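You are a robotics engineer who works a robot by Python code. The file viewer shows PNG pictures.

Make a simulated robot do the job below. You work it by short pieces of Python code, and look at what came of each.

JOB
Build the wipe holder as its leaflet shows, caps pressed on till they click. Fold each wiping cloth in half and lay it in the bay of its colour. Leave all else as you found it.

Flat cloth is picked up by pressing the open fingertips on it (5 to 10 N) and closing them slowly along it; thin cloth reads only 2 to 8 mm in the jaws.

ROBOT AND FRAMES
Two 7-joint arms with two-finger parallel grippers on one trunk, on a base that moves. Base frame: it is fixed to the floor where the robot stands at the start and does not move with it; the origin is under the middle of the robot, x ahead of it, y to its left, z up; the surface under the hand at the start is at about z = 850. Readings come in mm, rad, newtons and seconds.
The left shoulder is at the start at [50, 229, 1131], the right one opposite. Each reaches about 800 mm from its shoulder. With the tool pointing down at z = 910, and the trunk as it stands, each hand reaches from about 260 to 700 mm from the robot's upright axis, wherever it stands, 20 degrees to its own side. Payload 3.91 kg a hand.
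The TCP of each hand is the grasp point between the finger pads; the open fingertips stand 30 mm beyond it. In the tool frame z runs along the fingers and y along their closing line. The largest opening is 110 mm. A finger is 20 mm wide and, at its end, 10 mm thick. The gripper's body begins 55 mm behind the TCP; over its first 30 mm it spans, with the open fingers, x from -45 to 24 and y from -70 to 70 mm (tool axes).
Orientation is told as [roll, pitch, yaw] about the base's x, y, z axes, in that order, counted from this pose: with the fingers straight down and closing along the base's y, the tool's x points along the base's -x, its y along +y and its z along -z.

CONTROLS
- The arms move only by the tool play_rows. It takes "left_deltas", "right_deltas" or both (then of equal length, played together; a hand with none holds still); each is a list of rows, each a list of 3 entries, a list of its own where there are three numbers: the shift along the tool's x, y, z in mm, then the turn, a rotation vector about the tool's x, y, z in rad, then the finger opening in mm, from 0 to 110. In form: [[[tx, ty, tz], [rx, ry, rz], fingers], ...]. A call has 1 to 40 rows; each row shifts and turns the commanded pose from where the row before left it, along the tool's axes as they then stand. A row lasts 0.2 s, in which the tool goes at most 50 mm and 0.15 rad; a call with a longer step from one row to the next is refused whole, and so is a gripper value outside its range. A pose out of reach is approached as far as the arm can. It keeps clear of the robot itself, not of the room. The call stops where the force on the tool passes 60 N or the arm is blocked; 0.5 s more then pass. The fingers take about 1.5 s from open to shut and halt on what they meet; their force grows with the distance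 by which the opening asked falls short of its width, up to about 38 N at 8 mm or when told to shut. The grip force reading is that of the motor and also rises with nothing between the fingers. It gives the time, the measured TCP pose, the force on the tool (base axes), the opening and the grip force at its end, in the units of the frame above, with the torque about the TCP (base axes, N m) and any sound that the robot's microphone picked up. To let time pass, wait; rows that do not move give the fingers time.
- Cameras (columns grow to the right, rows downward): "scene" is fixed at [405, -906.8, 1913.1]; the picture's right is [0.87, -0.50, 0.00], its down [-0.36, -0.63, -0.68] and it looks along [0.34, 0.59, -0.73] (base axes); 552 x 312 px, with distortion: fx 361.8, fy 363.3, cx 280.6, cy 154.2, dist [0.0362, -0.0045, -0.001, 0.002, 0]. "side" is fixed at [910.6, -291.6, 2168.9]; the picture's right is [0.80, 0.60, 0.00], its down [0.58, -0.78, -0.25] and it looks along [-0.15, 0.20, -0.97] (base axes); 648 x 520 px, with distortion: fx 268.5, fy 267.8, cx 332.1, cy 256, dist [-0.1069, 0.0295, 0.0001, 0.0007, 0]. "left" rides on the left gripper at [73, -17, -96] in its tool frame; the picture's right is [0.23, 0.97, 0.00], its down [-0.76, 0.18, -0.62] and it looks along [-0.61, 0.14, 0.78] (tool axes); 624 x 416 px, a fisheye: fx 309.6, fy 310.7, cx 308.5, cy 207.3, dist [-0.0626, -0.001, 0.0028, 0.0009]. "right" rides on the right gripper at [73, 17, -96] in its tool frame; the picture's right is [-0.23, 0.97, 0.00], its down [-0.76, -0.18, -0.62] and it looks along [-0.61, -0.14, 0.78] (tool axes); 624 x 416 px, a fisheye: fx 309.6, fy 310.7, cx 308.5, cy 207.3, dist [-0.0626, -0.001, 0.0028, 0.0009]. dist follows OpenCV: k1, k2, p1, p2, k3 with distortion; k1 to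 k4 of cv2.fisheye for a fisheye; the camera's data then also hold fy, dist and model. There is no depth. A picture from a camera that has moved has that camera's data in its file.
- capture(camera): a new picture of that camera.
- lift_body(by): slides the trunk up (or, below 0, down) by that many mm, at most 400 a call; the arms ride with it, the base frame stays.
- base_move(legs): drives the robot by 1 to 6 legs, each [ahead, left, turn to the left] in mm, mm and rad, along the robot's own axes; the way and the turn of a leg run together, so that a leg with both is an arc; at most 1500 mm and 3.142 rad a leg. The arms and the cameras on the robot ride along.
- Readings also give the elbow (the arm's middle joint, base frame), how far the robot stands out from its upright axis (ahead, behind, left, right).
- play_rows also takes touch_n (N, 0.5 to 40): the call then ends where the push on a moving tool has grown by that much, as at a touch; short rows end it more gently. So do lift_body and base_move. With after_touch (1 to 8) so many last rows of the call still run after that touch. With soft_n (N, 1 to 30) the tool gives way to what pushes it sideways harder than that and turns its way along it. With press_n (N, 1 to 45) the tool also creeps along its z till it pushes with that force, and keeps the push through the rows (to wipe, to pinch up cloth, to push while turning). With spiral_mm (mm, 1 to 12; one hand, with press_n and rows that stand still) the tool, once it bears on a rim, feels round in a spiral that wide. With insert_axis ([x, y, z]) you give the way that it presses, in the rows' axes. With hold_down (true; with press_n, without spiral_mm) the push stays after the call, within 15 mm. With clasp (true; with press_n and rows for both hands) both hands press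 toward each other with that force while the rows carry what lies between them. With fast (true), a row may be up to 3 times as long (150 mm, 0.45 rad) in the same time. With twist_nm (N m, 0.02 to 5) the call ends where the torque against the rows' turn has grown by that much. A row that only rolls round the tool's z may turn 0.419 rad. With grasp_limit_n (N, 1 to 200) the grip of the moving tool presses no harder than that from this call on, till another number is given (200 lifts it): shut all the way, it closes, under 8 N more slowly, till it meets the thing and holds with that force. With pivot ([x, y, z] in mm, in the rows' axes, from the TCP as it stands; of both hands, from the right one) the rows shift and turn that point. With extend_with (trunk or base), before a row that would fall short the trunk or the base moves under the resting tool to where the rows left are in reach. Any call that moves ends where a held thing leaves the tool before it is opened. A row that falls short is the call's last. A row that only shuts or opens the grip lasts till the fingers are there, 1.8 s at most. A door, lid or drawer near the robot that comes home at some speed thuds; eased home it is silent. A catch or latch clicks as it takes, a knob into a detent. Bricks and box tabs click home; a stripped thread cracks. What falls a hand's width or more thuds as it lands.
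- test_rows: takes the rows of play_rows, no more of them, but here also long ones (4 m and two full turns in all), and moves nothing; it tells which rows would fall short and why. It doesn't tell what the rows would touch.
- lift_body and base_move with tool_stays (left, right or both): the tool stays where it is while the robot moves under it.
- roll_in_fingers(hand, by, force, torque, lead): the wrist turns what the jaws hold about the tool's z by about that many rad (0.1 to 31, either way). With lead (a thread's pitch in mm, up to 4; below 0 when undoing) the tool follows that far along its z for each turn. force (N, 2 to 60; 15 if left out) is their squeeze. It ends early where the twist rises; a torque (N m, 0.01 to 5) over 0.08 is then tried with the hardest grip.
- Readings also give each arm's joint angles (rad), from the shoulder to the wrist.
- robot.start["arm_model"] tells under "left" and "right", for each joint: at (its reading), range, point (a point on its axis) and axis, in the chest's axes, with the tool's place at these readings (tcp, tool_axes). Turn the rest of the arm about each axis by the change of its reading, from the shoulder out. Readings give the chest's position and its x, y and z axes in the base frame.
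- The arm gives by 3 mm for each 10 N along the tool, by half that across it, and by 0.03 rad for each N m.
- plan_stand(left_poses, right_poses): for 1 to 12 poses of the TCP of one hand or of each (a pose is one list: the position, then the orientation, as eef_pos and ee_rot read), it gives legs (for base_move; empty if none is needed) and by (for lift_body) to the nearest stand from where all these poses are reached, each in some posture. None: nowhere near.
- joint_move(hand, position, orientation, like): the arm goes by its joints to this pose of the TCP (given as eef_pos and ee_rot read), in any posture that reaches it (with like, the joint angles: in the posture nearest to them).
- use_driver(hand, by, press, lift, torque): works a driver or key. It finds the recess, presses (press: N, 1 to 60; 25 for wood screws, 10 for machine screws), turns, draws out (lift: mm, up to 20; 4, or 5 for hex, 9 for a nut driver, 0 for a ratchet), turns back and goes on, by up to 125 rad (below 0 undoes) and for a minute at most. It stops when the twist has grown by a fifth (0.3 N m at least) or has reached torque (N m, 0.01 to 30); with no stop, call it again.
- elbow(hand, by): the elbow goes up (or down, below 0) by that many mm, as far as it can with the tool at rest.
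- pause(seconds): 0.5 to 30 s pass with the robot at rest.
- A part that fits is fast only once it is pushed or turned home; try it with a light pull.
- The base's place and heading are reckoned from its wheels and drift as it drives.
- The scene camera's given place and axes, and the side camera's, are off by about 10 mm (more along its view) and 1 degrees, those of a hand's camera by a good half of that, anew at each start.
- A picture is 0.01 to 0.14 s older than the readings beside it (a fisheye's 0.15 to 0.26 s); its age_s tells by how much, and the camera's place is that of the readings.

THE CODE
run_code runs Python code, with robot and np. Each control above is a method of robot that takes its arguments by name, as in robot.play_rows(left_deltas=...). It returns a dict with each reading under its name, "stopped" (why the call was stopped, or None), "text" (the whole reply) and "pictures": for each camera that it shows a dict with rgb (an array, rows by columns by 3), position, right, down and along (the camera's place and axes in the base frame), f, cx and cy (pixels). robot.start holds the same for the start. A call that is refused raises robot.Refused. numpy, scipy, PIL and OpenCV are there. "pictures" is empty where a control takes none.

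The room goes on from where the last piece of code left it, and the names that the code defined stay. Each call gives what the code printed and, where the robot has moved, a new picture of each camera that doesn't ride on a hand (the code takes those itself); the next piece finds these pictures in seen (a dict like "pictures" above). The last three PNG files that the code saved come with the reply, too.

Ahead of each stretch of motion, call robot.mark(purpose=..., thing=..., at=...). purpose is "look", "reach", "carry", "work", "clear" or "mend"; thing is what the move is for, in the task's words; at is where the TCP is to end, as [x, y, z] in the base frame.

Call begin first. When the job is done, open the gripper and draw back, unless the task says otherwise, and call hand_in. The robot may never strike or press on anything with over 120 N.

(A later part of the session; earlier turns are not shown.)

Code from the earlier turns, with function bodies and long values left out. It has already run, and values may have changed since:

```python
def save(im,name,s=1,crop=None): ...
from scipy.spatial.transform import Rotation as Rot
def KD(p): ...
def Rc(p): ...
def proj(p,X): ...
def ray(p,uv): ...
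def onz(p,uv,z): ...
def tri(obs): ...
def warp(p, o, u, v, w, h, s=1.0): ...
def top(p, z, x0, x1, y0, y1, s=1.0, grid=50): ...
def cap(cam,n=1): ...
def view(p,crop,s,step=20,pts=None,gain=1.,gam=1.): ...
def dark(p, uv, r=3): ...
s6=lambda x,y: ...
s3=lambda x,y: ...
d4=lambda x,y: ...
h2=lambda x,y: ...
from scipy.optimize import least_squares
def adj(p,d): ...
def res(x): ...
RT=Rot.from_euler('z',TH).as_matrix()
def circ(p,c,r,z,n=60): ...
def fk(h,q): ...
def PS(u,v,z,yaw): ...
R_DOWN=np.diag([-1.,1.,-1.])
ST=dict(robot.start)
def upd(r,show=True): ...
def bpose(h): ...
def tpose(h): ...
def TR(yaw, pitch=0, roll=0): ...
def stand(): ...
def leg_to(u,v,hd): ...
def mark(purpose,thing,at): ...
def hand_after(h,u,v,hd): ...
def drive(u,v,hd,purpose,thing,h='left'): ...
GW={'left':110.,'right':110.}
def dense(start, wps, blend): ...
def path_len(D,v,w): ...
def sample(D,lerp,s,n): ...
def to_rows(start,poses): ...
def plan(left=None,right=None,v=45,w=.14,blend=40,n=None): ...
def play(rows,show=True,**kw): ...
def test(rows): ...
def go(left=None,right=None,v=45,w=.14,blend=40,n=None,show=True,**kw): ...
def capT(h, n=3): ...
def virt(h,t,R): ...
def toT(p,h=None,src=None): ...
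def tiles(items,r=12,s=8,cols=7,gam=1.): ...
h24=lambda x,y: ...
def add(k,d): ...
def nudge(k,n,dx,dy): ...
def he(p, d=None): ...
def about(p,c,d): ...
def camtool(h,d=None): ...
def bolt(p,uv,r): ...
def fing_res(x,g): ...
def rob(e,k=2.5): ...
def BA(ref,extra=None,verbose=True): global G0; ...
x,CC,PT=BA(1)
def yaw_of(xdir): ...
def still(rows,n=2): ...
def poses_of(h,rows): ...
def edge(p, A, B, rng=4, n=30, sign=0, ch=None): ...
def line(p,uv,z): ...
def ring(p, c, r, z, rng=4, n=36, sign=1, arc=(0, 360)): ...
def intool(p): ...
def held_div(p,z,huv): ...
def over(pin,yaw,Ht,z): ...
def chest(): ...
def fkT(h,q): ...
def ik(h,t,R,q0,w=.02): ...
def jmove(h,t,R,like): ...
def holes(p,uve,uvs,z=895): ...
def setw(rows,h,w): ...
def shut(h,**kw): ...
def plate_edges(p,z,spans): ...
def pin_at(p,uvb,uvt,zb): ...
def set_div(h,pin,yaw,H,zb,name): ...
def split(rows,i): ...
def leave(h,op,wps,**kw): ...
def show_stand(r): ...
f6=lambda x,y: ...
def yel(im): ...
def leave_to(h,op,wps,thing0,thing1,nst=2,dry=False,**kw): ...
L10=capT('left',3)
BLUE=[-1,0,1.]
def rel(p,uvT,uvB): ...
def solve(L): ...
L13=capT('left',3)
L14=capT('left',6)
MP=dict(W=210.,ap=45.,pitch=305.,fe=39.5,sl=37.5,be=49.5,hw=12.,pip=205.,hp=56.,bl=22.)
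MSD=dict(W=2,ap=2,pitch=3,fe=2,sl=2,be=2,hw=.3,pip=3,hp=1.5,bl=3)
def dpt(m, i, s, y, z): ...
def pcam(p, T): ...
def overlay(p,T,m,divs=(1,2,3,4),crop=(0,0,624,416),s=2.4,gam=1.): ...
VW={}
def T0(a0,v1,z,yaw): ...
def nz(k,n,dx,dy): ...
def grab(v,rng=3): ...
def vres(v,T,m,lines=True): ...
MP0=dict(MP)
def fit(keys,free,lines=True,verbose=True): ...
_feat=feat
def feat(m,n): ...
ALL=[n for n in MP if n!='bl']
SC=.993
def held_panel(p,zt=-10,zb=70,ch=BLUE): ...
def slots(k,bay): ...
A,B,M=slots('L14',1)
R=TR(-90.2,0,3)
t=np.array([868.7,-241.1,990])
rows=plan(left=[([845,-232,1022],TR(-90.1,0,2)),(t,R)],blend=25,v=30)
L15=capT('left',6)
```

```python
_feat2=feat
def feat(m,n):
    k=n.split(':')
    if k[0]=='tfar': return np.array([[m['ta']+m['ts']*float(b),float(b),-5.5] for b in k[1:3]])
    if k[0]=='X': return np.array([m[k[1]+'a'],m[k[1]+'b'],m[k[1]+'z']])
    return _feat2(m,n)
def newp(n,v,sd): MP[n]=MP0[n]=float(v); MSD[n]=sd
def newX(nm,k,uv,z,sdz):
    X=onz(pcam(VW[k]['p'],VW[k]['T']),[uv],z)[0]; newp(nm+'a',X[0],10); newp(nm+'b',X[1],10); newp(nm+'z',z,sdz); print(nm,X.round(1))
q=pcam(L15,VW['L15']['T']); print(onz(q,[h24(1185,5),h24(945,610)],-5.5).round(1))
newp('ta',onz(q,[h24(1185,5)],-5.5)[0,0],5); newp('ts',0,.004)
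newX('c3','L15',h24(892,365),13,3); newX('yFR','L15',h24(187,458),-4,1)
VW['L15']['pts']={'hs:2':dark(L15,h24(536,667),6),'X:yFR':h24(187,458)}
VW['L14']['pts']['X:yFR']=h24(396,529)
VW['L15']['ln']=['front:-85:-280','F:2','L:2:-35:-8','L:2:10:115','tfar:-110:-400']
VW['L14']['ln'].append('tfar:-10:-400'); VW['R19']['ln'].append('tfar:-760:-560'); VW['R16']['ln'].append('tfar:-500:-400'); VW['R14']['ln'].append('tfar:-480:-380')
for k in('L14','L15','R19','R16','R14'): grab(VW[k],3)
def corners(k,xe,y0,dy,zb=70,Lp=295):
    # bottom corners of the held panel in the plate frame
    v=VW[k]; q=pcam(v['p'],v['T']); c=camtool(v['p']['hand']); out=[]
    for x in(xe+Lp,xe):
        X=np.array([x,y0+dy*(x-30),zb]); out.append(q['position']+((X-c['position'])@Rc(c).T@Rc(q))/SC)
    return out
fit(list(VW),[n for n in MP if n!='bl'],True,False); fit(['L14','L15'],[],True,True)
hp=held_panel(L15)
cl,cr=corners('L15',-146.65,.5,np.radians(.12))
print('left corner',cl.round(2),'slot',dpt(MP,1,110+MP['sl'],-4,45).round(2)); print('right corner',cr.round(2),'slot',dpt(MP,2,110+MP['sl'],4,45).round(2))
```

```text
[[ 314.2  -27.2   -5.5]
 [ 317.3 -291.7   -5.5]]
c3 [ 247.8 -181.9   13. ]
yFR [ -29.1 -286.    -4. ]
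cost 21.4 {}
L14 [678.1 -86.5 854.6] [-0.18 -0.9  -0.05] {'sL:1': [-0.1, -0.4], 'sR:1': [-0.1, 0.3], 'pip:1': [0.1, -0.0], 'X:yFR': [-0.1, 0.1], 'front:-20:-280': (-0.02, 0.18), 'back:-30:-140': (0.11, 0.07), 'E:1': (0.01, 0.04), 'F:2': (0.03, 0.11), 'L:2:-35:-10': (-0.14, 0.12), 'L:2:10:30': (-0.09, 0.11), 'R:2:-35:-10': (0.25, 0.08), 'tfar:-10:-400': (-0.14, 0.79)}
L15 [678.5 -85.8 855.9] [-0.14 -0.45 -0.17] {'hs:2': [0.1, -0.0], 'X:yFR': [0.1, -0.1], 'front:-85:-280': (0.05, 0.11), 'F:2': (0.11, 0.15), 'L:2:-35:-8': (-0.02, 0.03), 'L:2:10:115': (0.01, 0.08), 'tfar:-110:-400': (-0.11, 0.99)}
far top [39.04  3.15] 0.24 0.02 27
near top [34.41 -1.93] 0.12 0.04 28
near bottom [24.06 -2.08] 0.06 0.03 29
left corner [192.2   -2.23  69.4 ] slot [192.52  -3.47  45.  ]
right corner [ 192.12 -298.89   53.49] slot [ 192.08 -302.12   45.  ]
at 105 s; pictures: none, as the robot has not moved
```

```python
def steps(h,ds,**kw):
    p,R=tpose(h); rows={h+'_deltas':[[[float(a) for a in R.T@np.array(d_,float)],[0,0,0],GW[h]] for d_ in ds]}
    r=play(rows,show=False,**kw); p,R=tpose(h)
    print(r['stopped'],p.round(1),np.degrees(Rot.from_matrix(R@R_DOWN.T).as_euler('xyz')).round(2),'F',(np.array(ST[h+'_contact_force'])@RT).round(1),'T',(np.array(ST[h+'_wrist_torque'])@RT).round(2),ST[h+'_width'],[l for l in r['text'].split('\n') if 'sound' in l or 'click' in l or 'heard' in l])
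    return r
print((np.array(ST['left_contact_force'])@RT).round(1),(np.array(ST['left_wrist_torque'])@RT).round(2))
mark('work','blue panel into its slots',[869,-239,926])
r=steps('left',[[.1,-.5,-4],[0,-.5,-2.5]]+[[0,0,-1.5]]*5+[[0,0,0]],touch_n=3)
```

```text
[ 0.  -0.2 -1. ] [0.01 0.02 0.  ]
None [ 868.9 -242.5  975.6] [  0.11   2.86 -89.97] F [-0.1 -0.6 -0.7] T [ 0.07 -0.01  0.01] 4.6 []
at 106 s; pictures: scene, side
```

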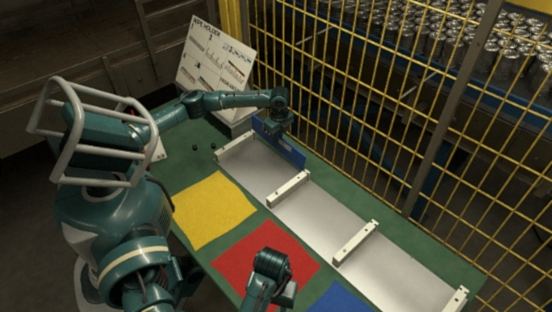

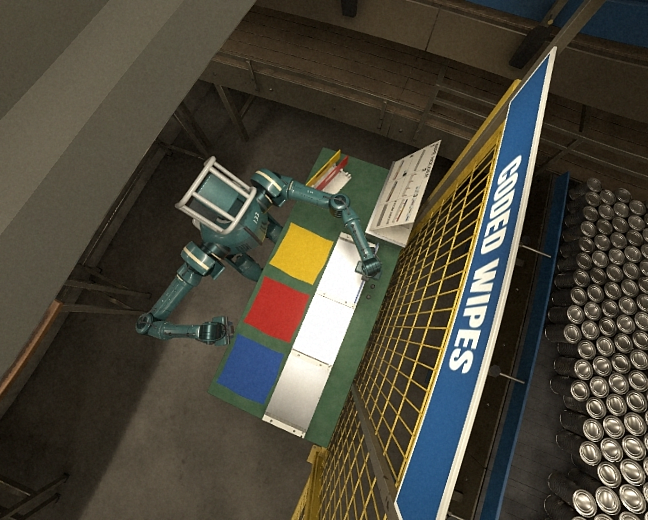

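```python
def report(h,r):
    p,R=tpose(h); print(r['stopped'],p.round(1),np.degrees(Rot.from_matrix(R@R_DOWN.T).as_euler('xyz')).round(2),'F',(np.array(ST[h+'_contact_force'])@RT).round(1),'T',(np.array(ST[h+'_wrist_torque'])@RT).round(2),ST[h+'_width'],[l for l in r['text'].split('\n') if 'sound' in l or 'click' in l or 'heard' in l])
def swing(h,corner,shift,ang,n=9,down=2.,**kw):
    p,R=tpose(h); c=p+R@corner; P_=[]
    for i in range(n+1):
        f=i/n; Q=Rot.from_euler('x',ang*f,degrees=True).as_matrix()@R
        cc=c+np.array(shift)*min(1,(i+1)/2)+[0,0,-down*f]; P_.append((cc-Q@corner,Q,GW[h]))
    r=play(still({h+'_deltas':to_rows((p,R),P_)},1),show=False,**kw); report(h,r); return r
r=swing('left',np.array([-146.65,0,70]),[0,-1.8,0],-2.95,touch_n=3)
```

```text
stopped in row 11 (left hand): the force on the tool changed by as much as was asked; the commanded pose now lies on the row's line, as far along as the tool got [ 868.6 -241.6  967. ] [ -0.     0.17 -89.97] F [-0.  -1.4 -0.4] T [0.08 0.   0.  ] 4.6 []
at 109 s; pictures: scene, side
```

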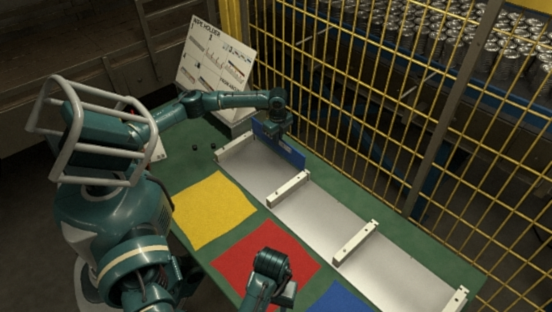

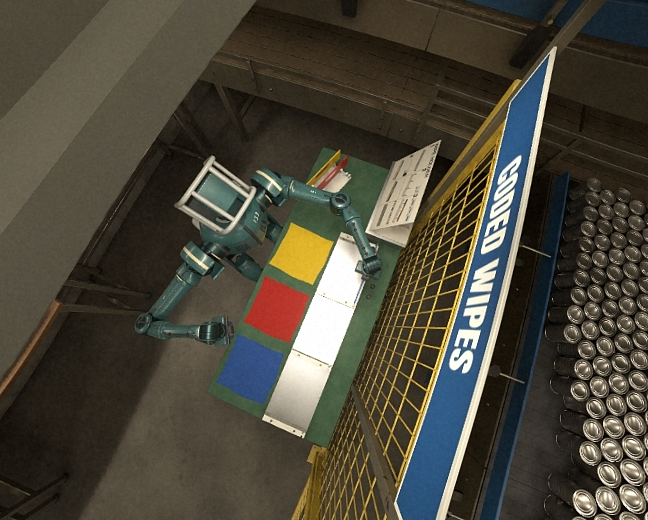

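```python
r=steps('left',[[0,0,-1.5]]*3+[[0,0,-3]]*2+[[0,0,-5]]*6+[[0,0,-2.5]]*3,touch_n=4)
```

```text
stopped in row 4 (left hand): the force on the tool changed by as much as was asked; the commanded pose now lies on the row's line, as far along as the tool got [ 868.6 -242.2  965.4] [  0.     0.52 -90.03] F [-0.2 -2.5  1. ] T [0.2  0.06 0.07] 4.6 []
at 111 s; pictures: scene, side
```

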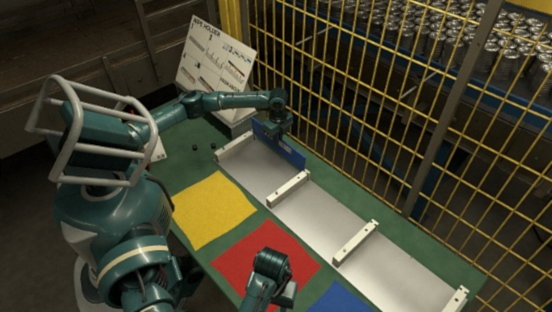

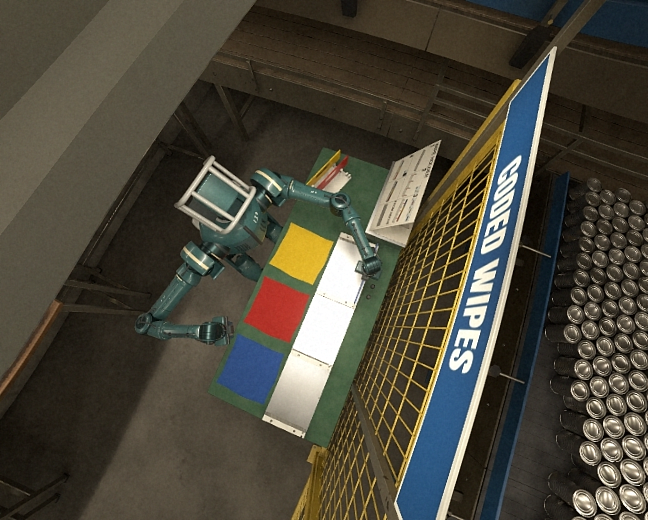

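```python
L16=capT('left',6); Sx=capT('scene',12); Dx=capT('side',12)
save(overlay(L16,VW['L15']['T'],MP,(2,)),'l.png')
save(view(Sx,(225,100,320,190),14,10,gam=.8),'a.png')
save(view(Dx,(335,225,390,315),12,10,gam=1.),'b.png')
```

```text
at 111 s; pictures: l.png, a.png, b.png
```

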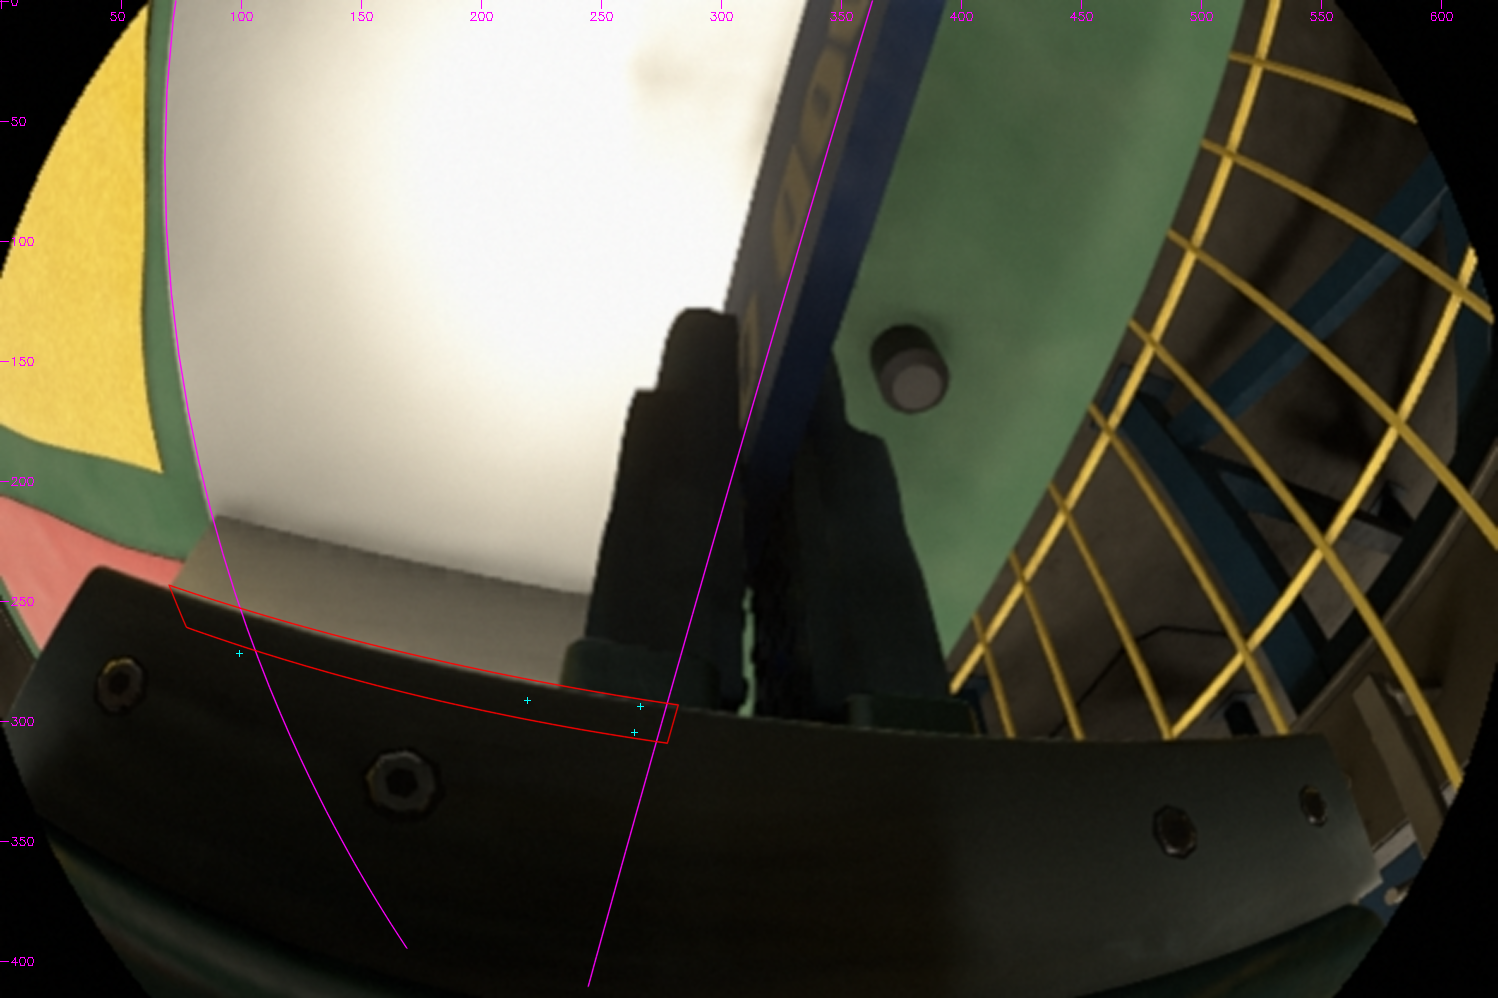

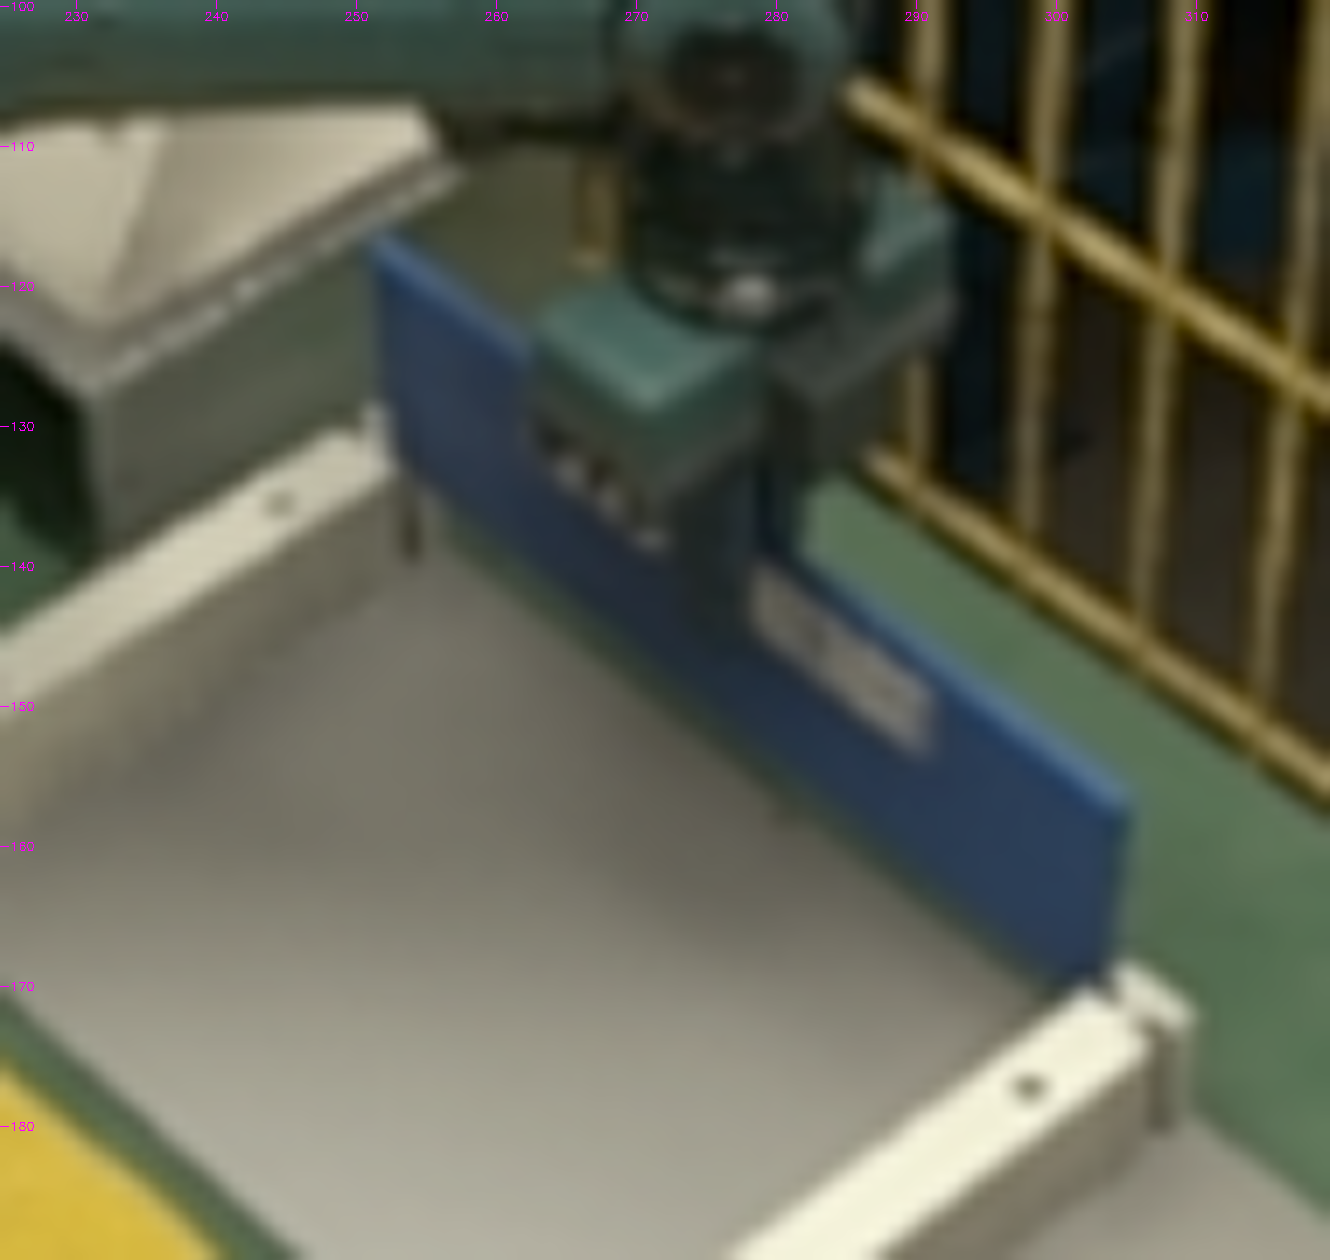

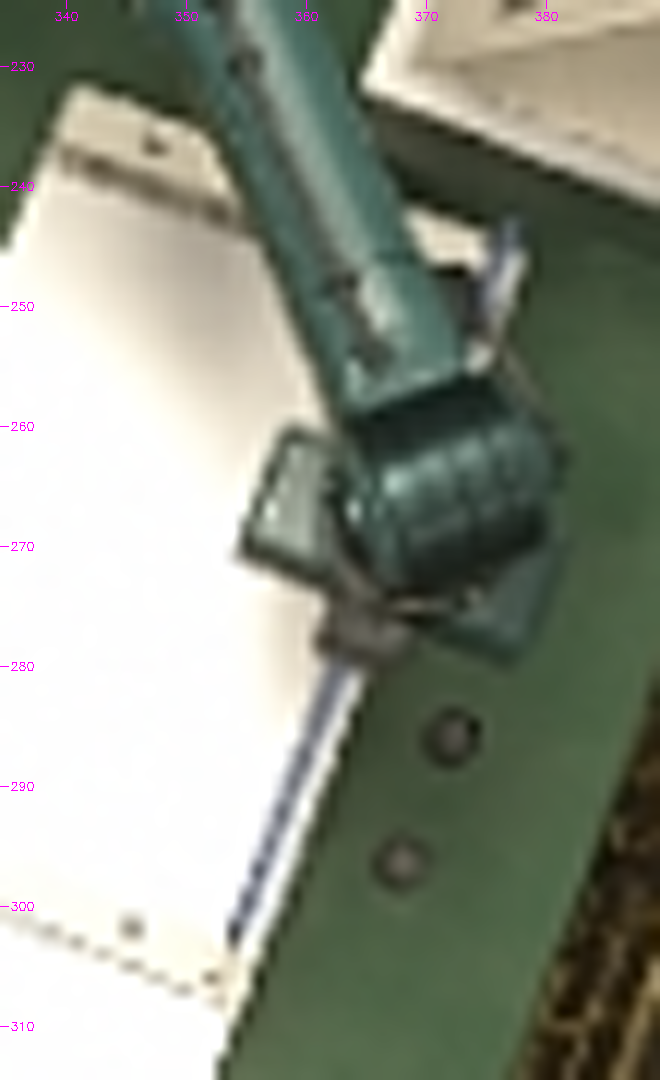

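```python
def fixcam(p,k):
    q=dict(CC[k]); q['rgb']=p['rgb']; return q
T00=T0(678.5,-78,857,.5)
def pc2(q,T):
    q=dict(q); M=Rot.from_rotvec(T[3:]).as_matrix(); q['position']=(q['position']-T[:3])@M; q['right'],q['down'],q['along']=Rc(q)@M; return q
def regfix(q,T,pts,lns,it=2):
    for rng in (2.5,1.5)[:it]:
        c=pc2(q,T); ed={}
        for n in lns:
            A,B=feat(MP,n); uv=edge(c,A,B,rng,12)
            if len(uv)>2: ed[n]=uv
        P_={n:dark(q,proj(c,feat(MP,n))[0],1) for n in pts}
        def f(T_):
            c=pc2(q,T_); r=[(proj(c,feat(MP,n))[0]-uv)/.15 for n,uv in P_.items()]
            for n,uv in ed.items():
                A,B=feat(MP,n); nn=np.cross(A-c['position'],B-c['position']); r.append(rob(ray(c,uv)@nn/np.linalg.norm(nn)*q['f']/.15,1.5)*.5)
            return np.concatenate(r+[(T_-T00)/[10,10,10,.01,.01,.01]])
        s=least_squares(f,T,x_scale='jac'); T=s.x
    print('reg',T[:3].round(1),np.degrees(T[3:]).round(2),round(s.cost,1)); return T
qS=fixcam(Sx,'S')
TS=regfix(qS,T00,['hs:1','hs:2','hs:3'],['L:1:-30:130','R:1:-30:130','L:2:-30:130','R:2:-30:130','L:3:-30:130','R:3:-30:130','front:-20:-280','front:-330:-580','back:-330:-580','F:1','F:2','F:3','E:2','E:3'])
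c=pc2(qS,TS)
def onplane(c,uv,a):
    d_=ray(c,uv); return c['position']+d_*((a-c['position'][0])/d_[:,0])[:,None]
for nm,A,B,a in(('bottom',[189.8,-25,41],[189.8,-260,41],189.8),('top far',[194.8,-200,121],[194.8,-290,121],194.8),('top far L',[194.8,-15,121],[194.8,-45,121],194.8),('left end',[189.8,-4,55],[189.8,-4,110],189.8),('right end',[194.8,-301,62],[194.8,-301,110],194.8)):
    uv=edge(c,A,B,2.5,10,ch=BLUE); print(nm,onplane(c,uv,a)[:,1:].round(1).tolist())
VW['L16']=dict(p=L16,T=VW['L15']['T'].copy(),pts={'X:yFR':h24(163,473)},ln=['front:-95:-280'])
grab(VW['L16'],3); q=pcam(L16,VW['L15']['T'])
print([np.round(x,2) for x in corners('L16',-146.65,.5,np.radians(.12))])
for p in(L15,L16):
    q=pcam(p,VW['L15']['T']); uv=edge(q,dpt(MP,2,-30,12,0),dpt(MP,2,105,12,0),4,20); print(line(q,uv,0))
```

```text
reg [684.6 -72.  847. ] [-0.2  -0.6   0.33] 29.0
bottom [[-28.1, 46.2], [-52.8, 44.0], [-77.2, 41.0], [-102.9, 40.3], [-128.7, 39.6], [-154.5, 38.8], [-180.6, 38.9], [-206.4, 38.2], [-232.3, 37.5], [-258.5, 37.5]]
top far [[-203.1, 127.3], [-213.1, 127.3], [-223.0, 127.3], [-232.6, 126.6], [-242.3, 126.0], [-252.0, 125.4], [-261.9, 125.3], [-271.6, 124.7], [-281.6, 124.7], [-291.6, 124.7]]
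top far L [[-20.9, 130.5], [-24.2, 130.5], [-27.5, 130.5], [-30.8, 130.4], [-34.1, 130.4], [-37.4, 130.4], [-40.7, 130.4], [-43.6, 129.7], [-46.9, 129.7], [-50.2, 129.7]]
left end [[-7.4, 57.5], [-7.4, 63.6], [-6.7, 69.2], [-6.7, 75.3], [-6.0, 80.9], [-6.0, 87.0], [-6.0, 93.1], [-6.7, 99.6], [-8.0, 106.7], [-8.7, 113.2]]
right end [[-298.0, 59.8], [-298.5, 65.5], [-299.0, 71.2], [-299.0, 76.6], [-299.1, 81.9], [-299.5, 87.6], [-300.5, 93.7], [-301.5, 99.7], [-301.5, 105.0], [-301.5, 110.3]]
[array([191.75,  -5.85,  38.64]), array([ 191.96, -302.91,   35.17])]
(array([  81.37712961, -296.36905688]), array([0.99998544, 0.00539613]), np.float64(0.08081048816257198), np.int64(20))
(array([  80.85067091, -297.97467631]), array([0.99994347, 0.01063272]), np.float64(0.13385937821171726), np.int64(20))
at 111 s; pictures: none, as the robot has not moved
```

```python
r=steps('left',[[0,-.8,0],[0,-.8,0],[0,0,0],[0,0,0],[0,0,0]])
```

```text
None [ 868.2 -242.5  964.9] [  0.     0.29 -90.08] F [ 0.1 -0.4 -1. ] T [0.04 0.03 0.  ] 4.6 []
at 112 s; pictures: scene, side
```

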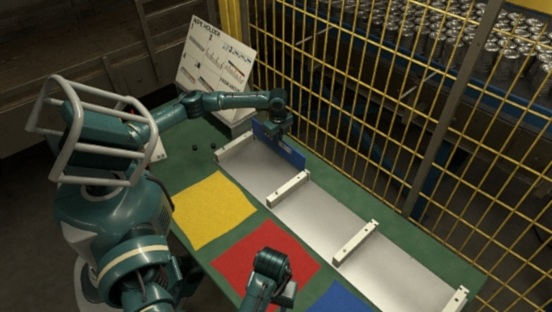

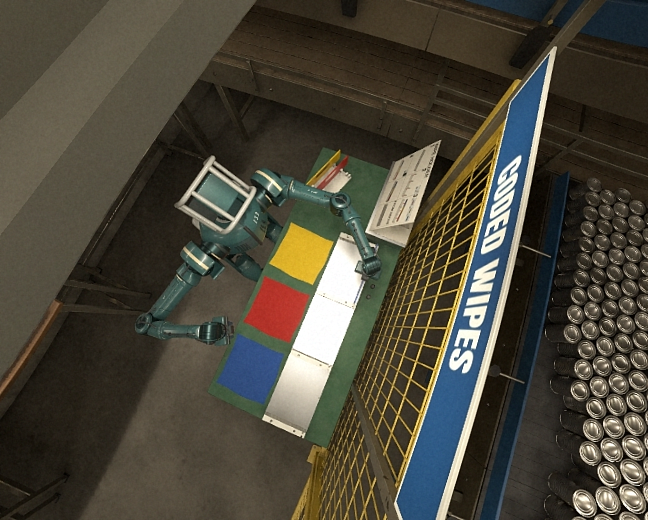

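```python
r=steps('left',[[0,-.3,-1.5]]*2+[[0,0,-3]]*2+[[0,0,-5]]*5+[[0,0,-2.5]]*4,touch_n=4)
```

```text
stopped in row 12 (left hand): the force on the tool changed by as much as was asked; the commanded pose now lies on the row's line, as far along as the tool got [ 869.  -243.8  929.8] [  0.    -0.4  -90.08] F [-0.2 -0.   0.4] T [-0.17  0.02  0.02] 4.6 []
at 115 s; pictures: scene, side
```

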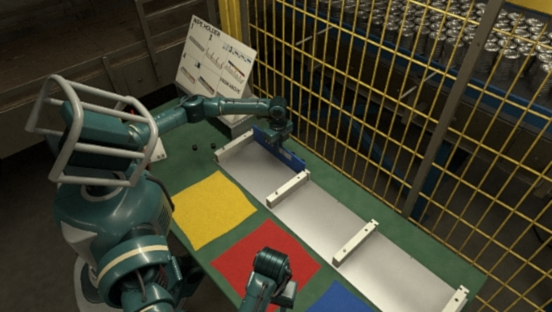

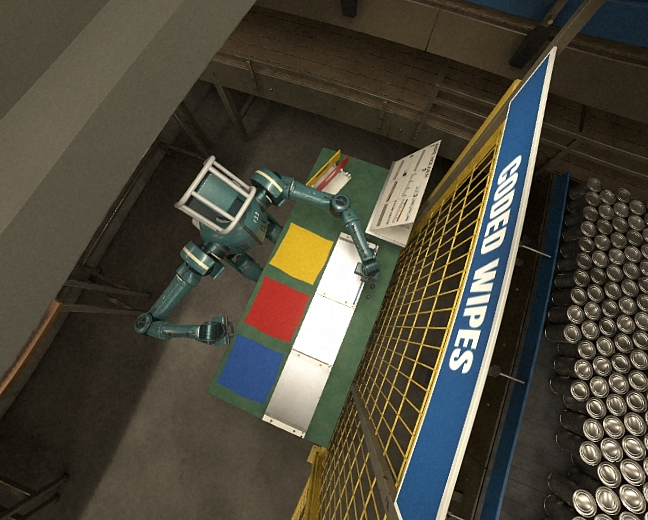

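```python
p0,R=tpose('left')
r=leave_to('left',28,[(p0+[0,0,65],None),([760,-170,1020],TR(-93)),([620,70,1025],TR(-102)),([513,191,1025],TR(-107.7))],'blue panel','red panel',blend=40)
L17=capT('left',4); save(view(L17,(0,0,624,416),2.4,50),'l.png')
Sx=capT('scene',8); save(view(Sx,(225,100,320,190),10,10,gam=.8),'a.png')
```

```text
test 16 rows: every row is in reach
t 119.0 stopped: None
left [ 512.4  189.7 1028.8] [   0.     0.4 -107.5] F [-0.1 -0.5  0.1] w 28.5 g 0.0 q [ 1.45  2.34 -1.2   2.22  1.8  -1.74 -1.68]
right [ 420.6 -703.4 1030. ] [ 0.4   0.29 32.01] F [-0.1 -0.5  0.3] w 45.5 g 0.1 q [ 1.61  1.56 -1.27  2.22  1.78 -1.84 -0.16]
["left joints allow a turn about the tool's z of: [1.222, -4.887]", 'stops so far: 1']
at 119 s; pictures: scene, side, l.png, a.png
```

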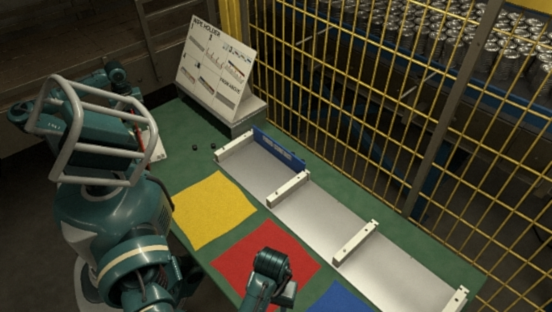

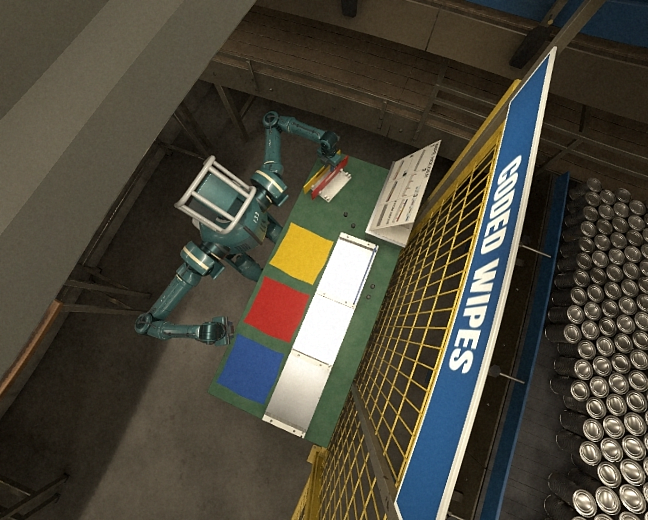

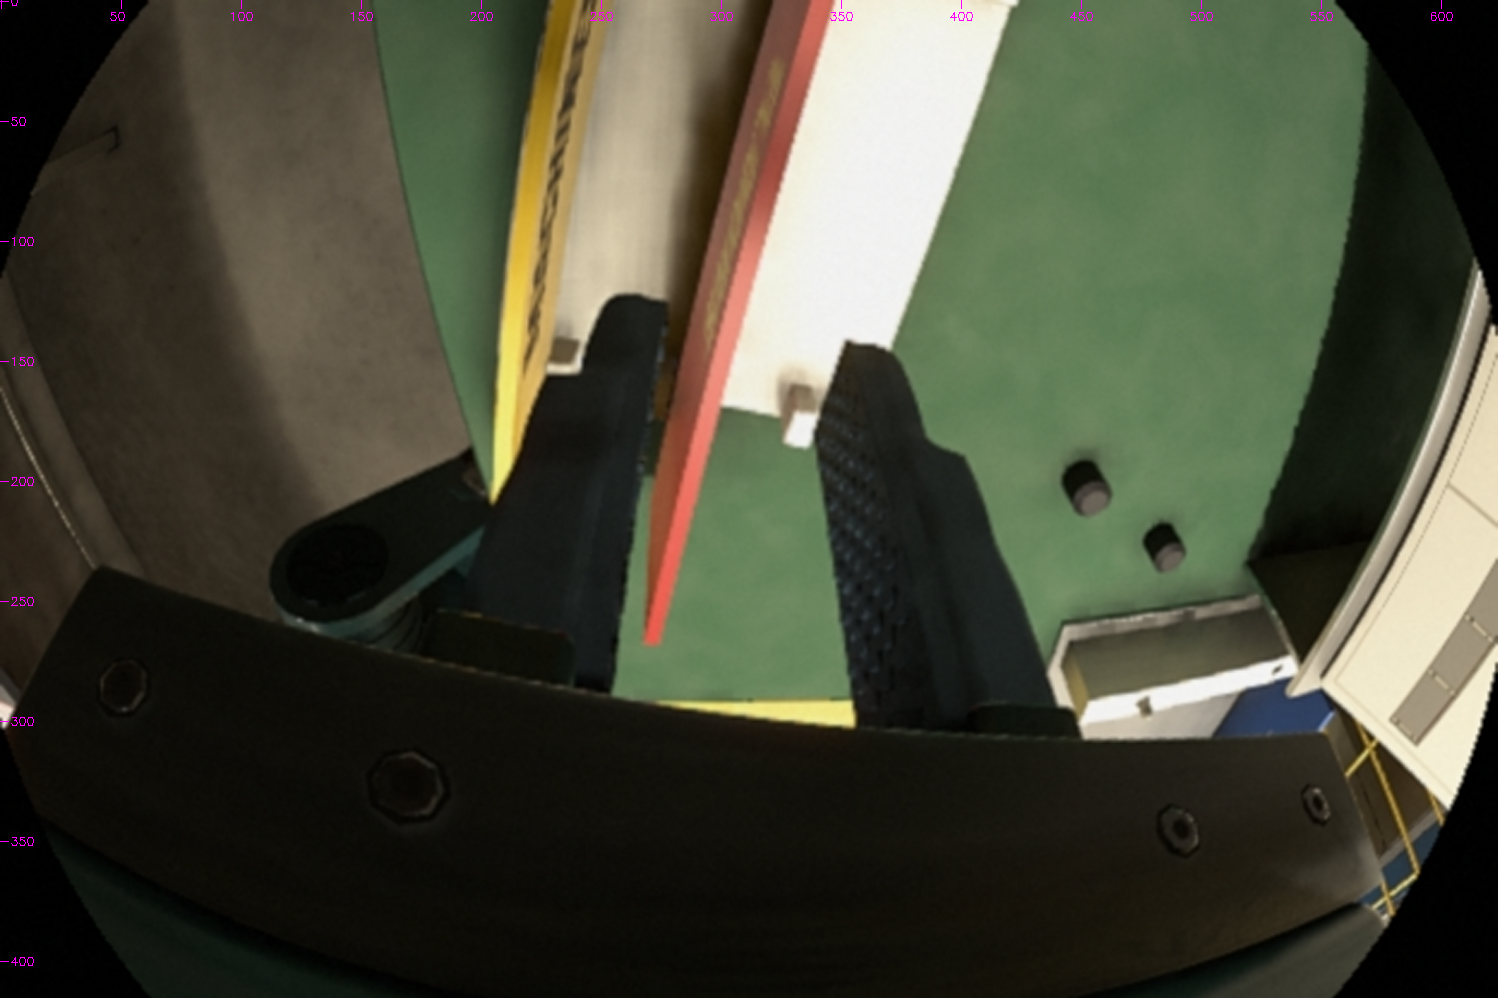

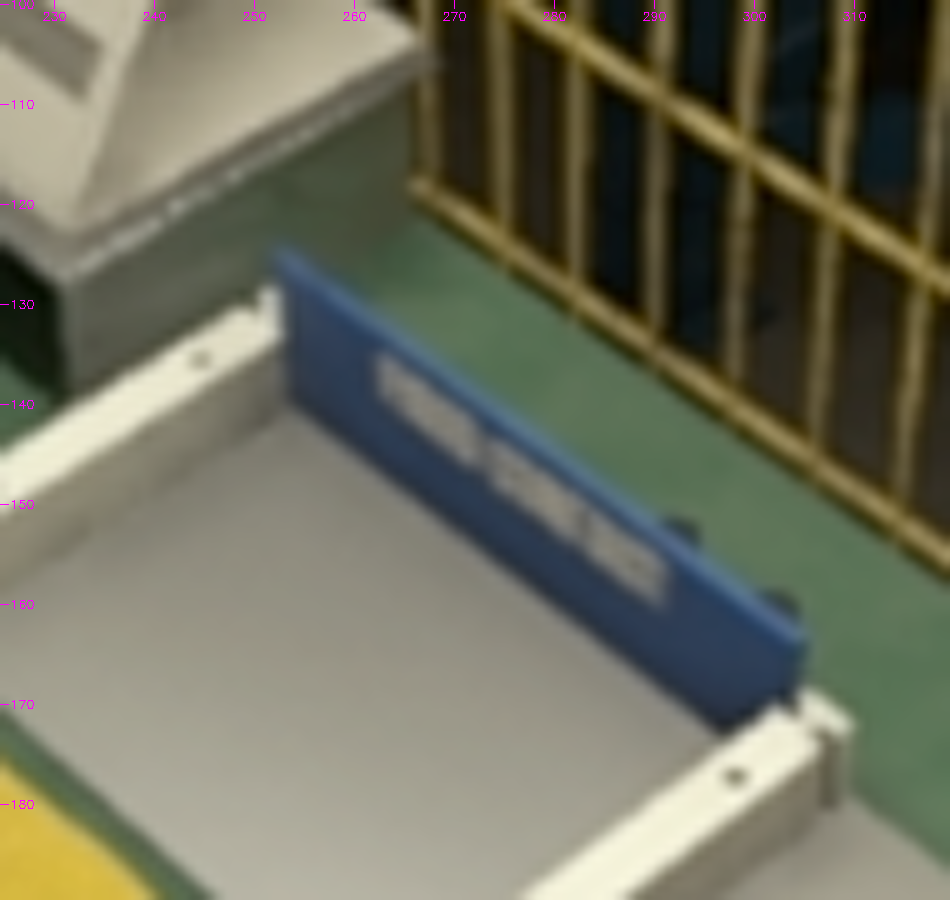

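```python
def rack_panel(p,uv_end,ch,z=940):
    q=he(p); end=onz(q,[uv_end],z)[0]; d=np.array([np.sin(np.radians(17.7)),np.cos(np.radians(17.7)),0]); nrm=np.array([d[1],-d[0],0])
    uv=edge(q,end+2.5*nrm+5*d,end+2.5*nrm+190*d,4,40,ch=ch); c,dd,s,n=line(q,uv,z); print('end',end.round(1),'far edge',c.round(1),yaw_of(dd).round(2),round(s,2),n)
    d=np.r_[dd,0]; nrm=np.array([d[1],-d[0],0]); c=np.r_[c,z]-2.7*nrm
    return c+d*((end-c)@d),d,nrm
RED=[1,-1,0.]
end,d,nrm=rack_panel(L17,h24(652,645),RED); print(end,tri([(he(L17),h24(652,645)),(he(L10),h2(187,215))]))
g=end+149.5*d-.3*nrm; g[2]=930
mark('reach','red panel',g)
R=TR(yaw_of(d))
r=play(still(plan(left=[(g+[0,0,50],R),(g,R)],v=30,blend=10),1),show=False)
r=shut('left')
t,Q=tpose('left'); print('end in tool',Q.T@(end-t))
```

```text
end [471.9  54.2 940. ] far edge [503.8 146.7] -107.74 0.07 38
[471.45795447  54.38702697 940.        ] (array([470.62665646,  52.6134415 , 940.25428034]), [array([-1.2,  1.5]), array([ 1.4, -2. ])])
t 121.1 stopped: None
left [515.4 197.9 929.4] [  -0.4     0.29 -107.9 ] F [-2.2  0.3  0.1] w 4.6 g 38.3 q [ 1.46  2.34 -1.57  2.23  1.57 -1.46 -1.71]
right [ 420.3 -703.3 1030.1] [ 0.4   0.29 32.01] F [ 0.  -0.2  0.3] w 45.5 g 0.1 q [ 1.61  1.57 -1.27  2.22  1.78 -1.84 -0.16]
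["left joints allow a turn about the tool's z of: [1.222, -4.712]", 'stops so far: 1']
end in tool [-150.04710762    2.26691583  -11.36652105]
at 121 s; pictures: scene, side
```

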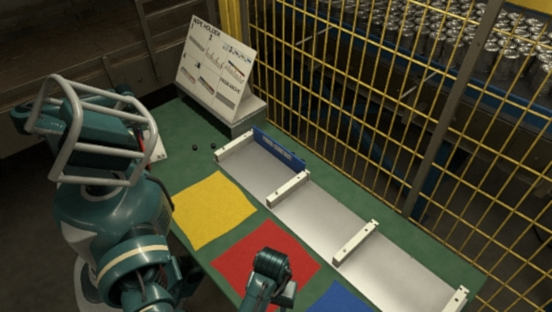

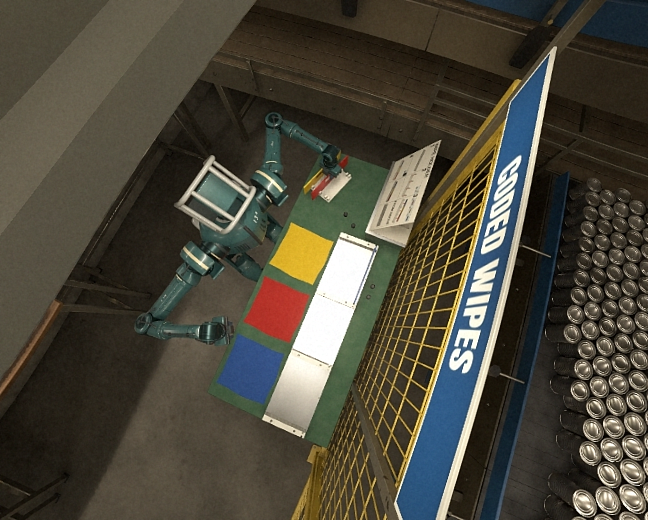

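```python
p0,R=tpose('left')
mark('carry','red panel',[875,-850,930])
rows=plan(left=[(p0+[-.8,0,80],None),([620,80,1045],TR(-100)),([780,-152,1050],TR(-89.8))],blend=30,v=38)
test(rows)
r=play(rows)
if not r['stopped']:
    r=drive(233,-868,-16.2,'carry','red panel','left')
    L18=capT('left',6)
    VW['L18']=dict(p=L18,T=T0(678.5,-86,855.5,.2),pts={})
    save(overlay(L18,VW['L18']['T'],MP,(3,4)),'l.png')
```

```text
test 15 rows: every row is in reach
t 124.6 stopped: None
left [ 780.5 -151.6 1052.8] [ -0.    -0.34 -89.68] F [ 0.  -0.4 -1.2] w 4.6 g 38.0 q [ 1.68  0.82 -1.36  1.56  1.65 -1.86 -0.52]
right [ 420.4 -703.2 1030.3] [ 0.4   0.29 32.01] F [ 0.2 -0.4  0.1] w 45.5 g 0.0 q [ 1.62  1.56 -1.27  2.22  1.79 -1.85 -0.16]
["left joints allow a turn about the tool's z of: [2.443, -3.491]", 'stops so far: 1']
t 133.1 stopped: stopped in leg 1: the robot was blocked (the scanner: something stands in the base's way); the commanded pose is now the measured one
left [ 781.9 -624.5 1052.8] [ -0.    -0.29 -89.28] F [ 0.1 -0.3 -1.1] w 4.6 g 37.6 q [ 1.68  0.82 -1.36  1.56  1.65 -1.86 -0.52]
right [  425.9 -1178.4  1029.9] [ 0.4   0.29 32.41] F [-0.1 -0.4  0. ] w 45.5 g 0.0 q [ 1.62  1.56 -1.27  2.22  1.79 -1.85 -0.16]
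['stops so far: 2', "stopped in leg 1: the robot was blocked (the scanner: something stands in the base's way); the commanded pose is now the measured one"]
(array([ 234. , -737.2, 1128.1]), -15.88) [405.8, -661.8, -0.03]
at 133 s; pictures: scene, side, l.png
```

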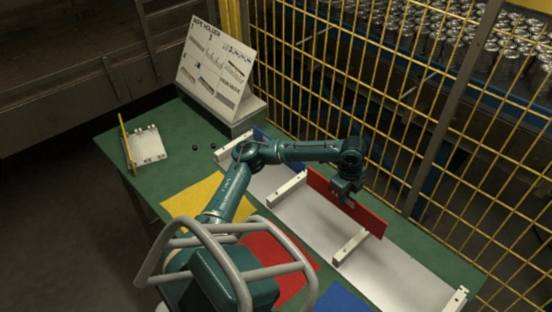

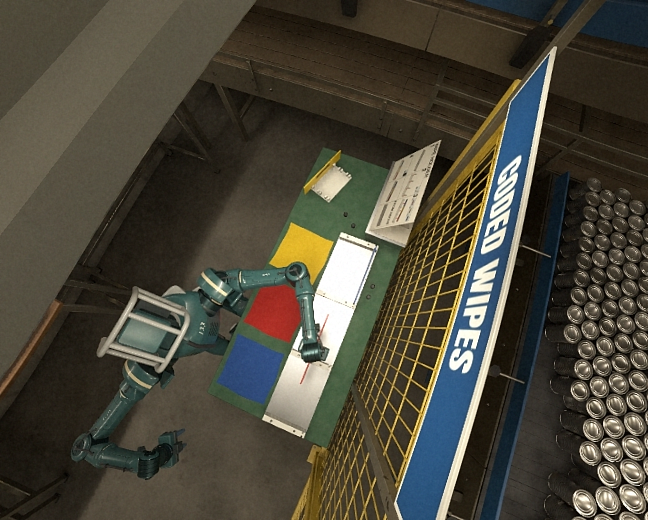

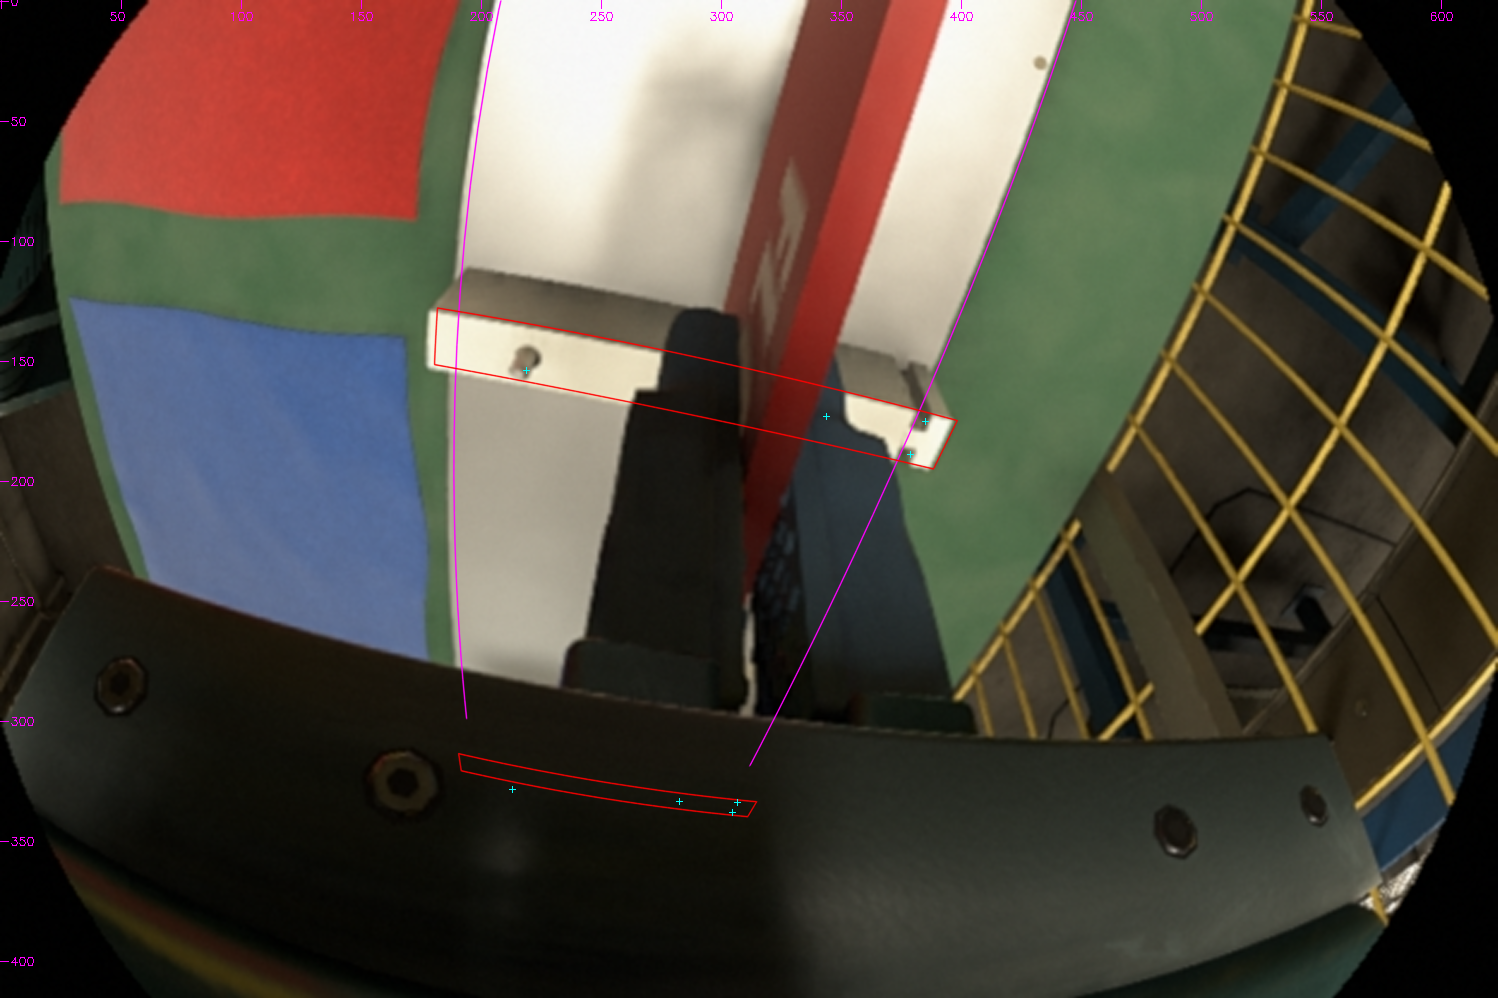

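```python
for ps in([PS(872,-851,930,-90),PS(872,-851,995,-90)],[PS(872,-851,930,-90),PS(872,-851,995,-90),PS(733,-1000,940,0)],[PS(890,-880,930,-90),PS(890,-880,995,-90)],[PS(860,-830,930,-90),PS(860,-830,995,-90)]):
    show_stand(robot.plan_stand(left_poses=ps))
rows=plan(left=[([872,-851,995],TR(-90)),([872,-851,930],TR(-90))]); test(rows)
print(ST['stands out'])
Dx=capT('side',4); Sx=capT('scene',4)
save(view(Dx,(100,260,300,460),6,20,gam=.7),'a.png')
```

```text
[[-75.0, 0.0, 0.0], [0.0, 0.0, -1.047]] 0.0 [ 162. -720.    0.] -76.0
[[-75.0, 0.0, 0.0], [0.0, 0.0, -1.047]] 0.0 [ 162. -720.    0.] -76.0
[[375.0, -525.0, 0.0]] 0.0 [  453. -1347.     0.] -16.0
[[-75.0, 0.0, 0.0], [0.0, 0.0, -1.047]] 0.0 [ 162. -720.    0.] -76.0
test 8 rows: left hand would fall short: row 7 (row 7: the arm is stretched; short by 21.0 mm and 0.0 rad; no clear posture reaches the last pose from here; it does with the base 100.0 mm ahead and 0.0 to the left; it does with the tool turned by [0.122, -0.506, 0.0] rad about the base axes; with extend_with the robot looks for a place from which the rows are in reach)
[560.0, 300.0, 510.0, 600.0]
at 133 s; pictures: scene, side, a.png
```

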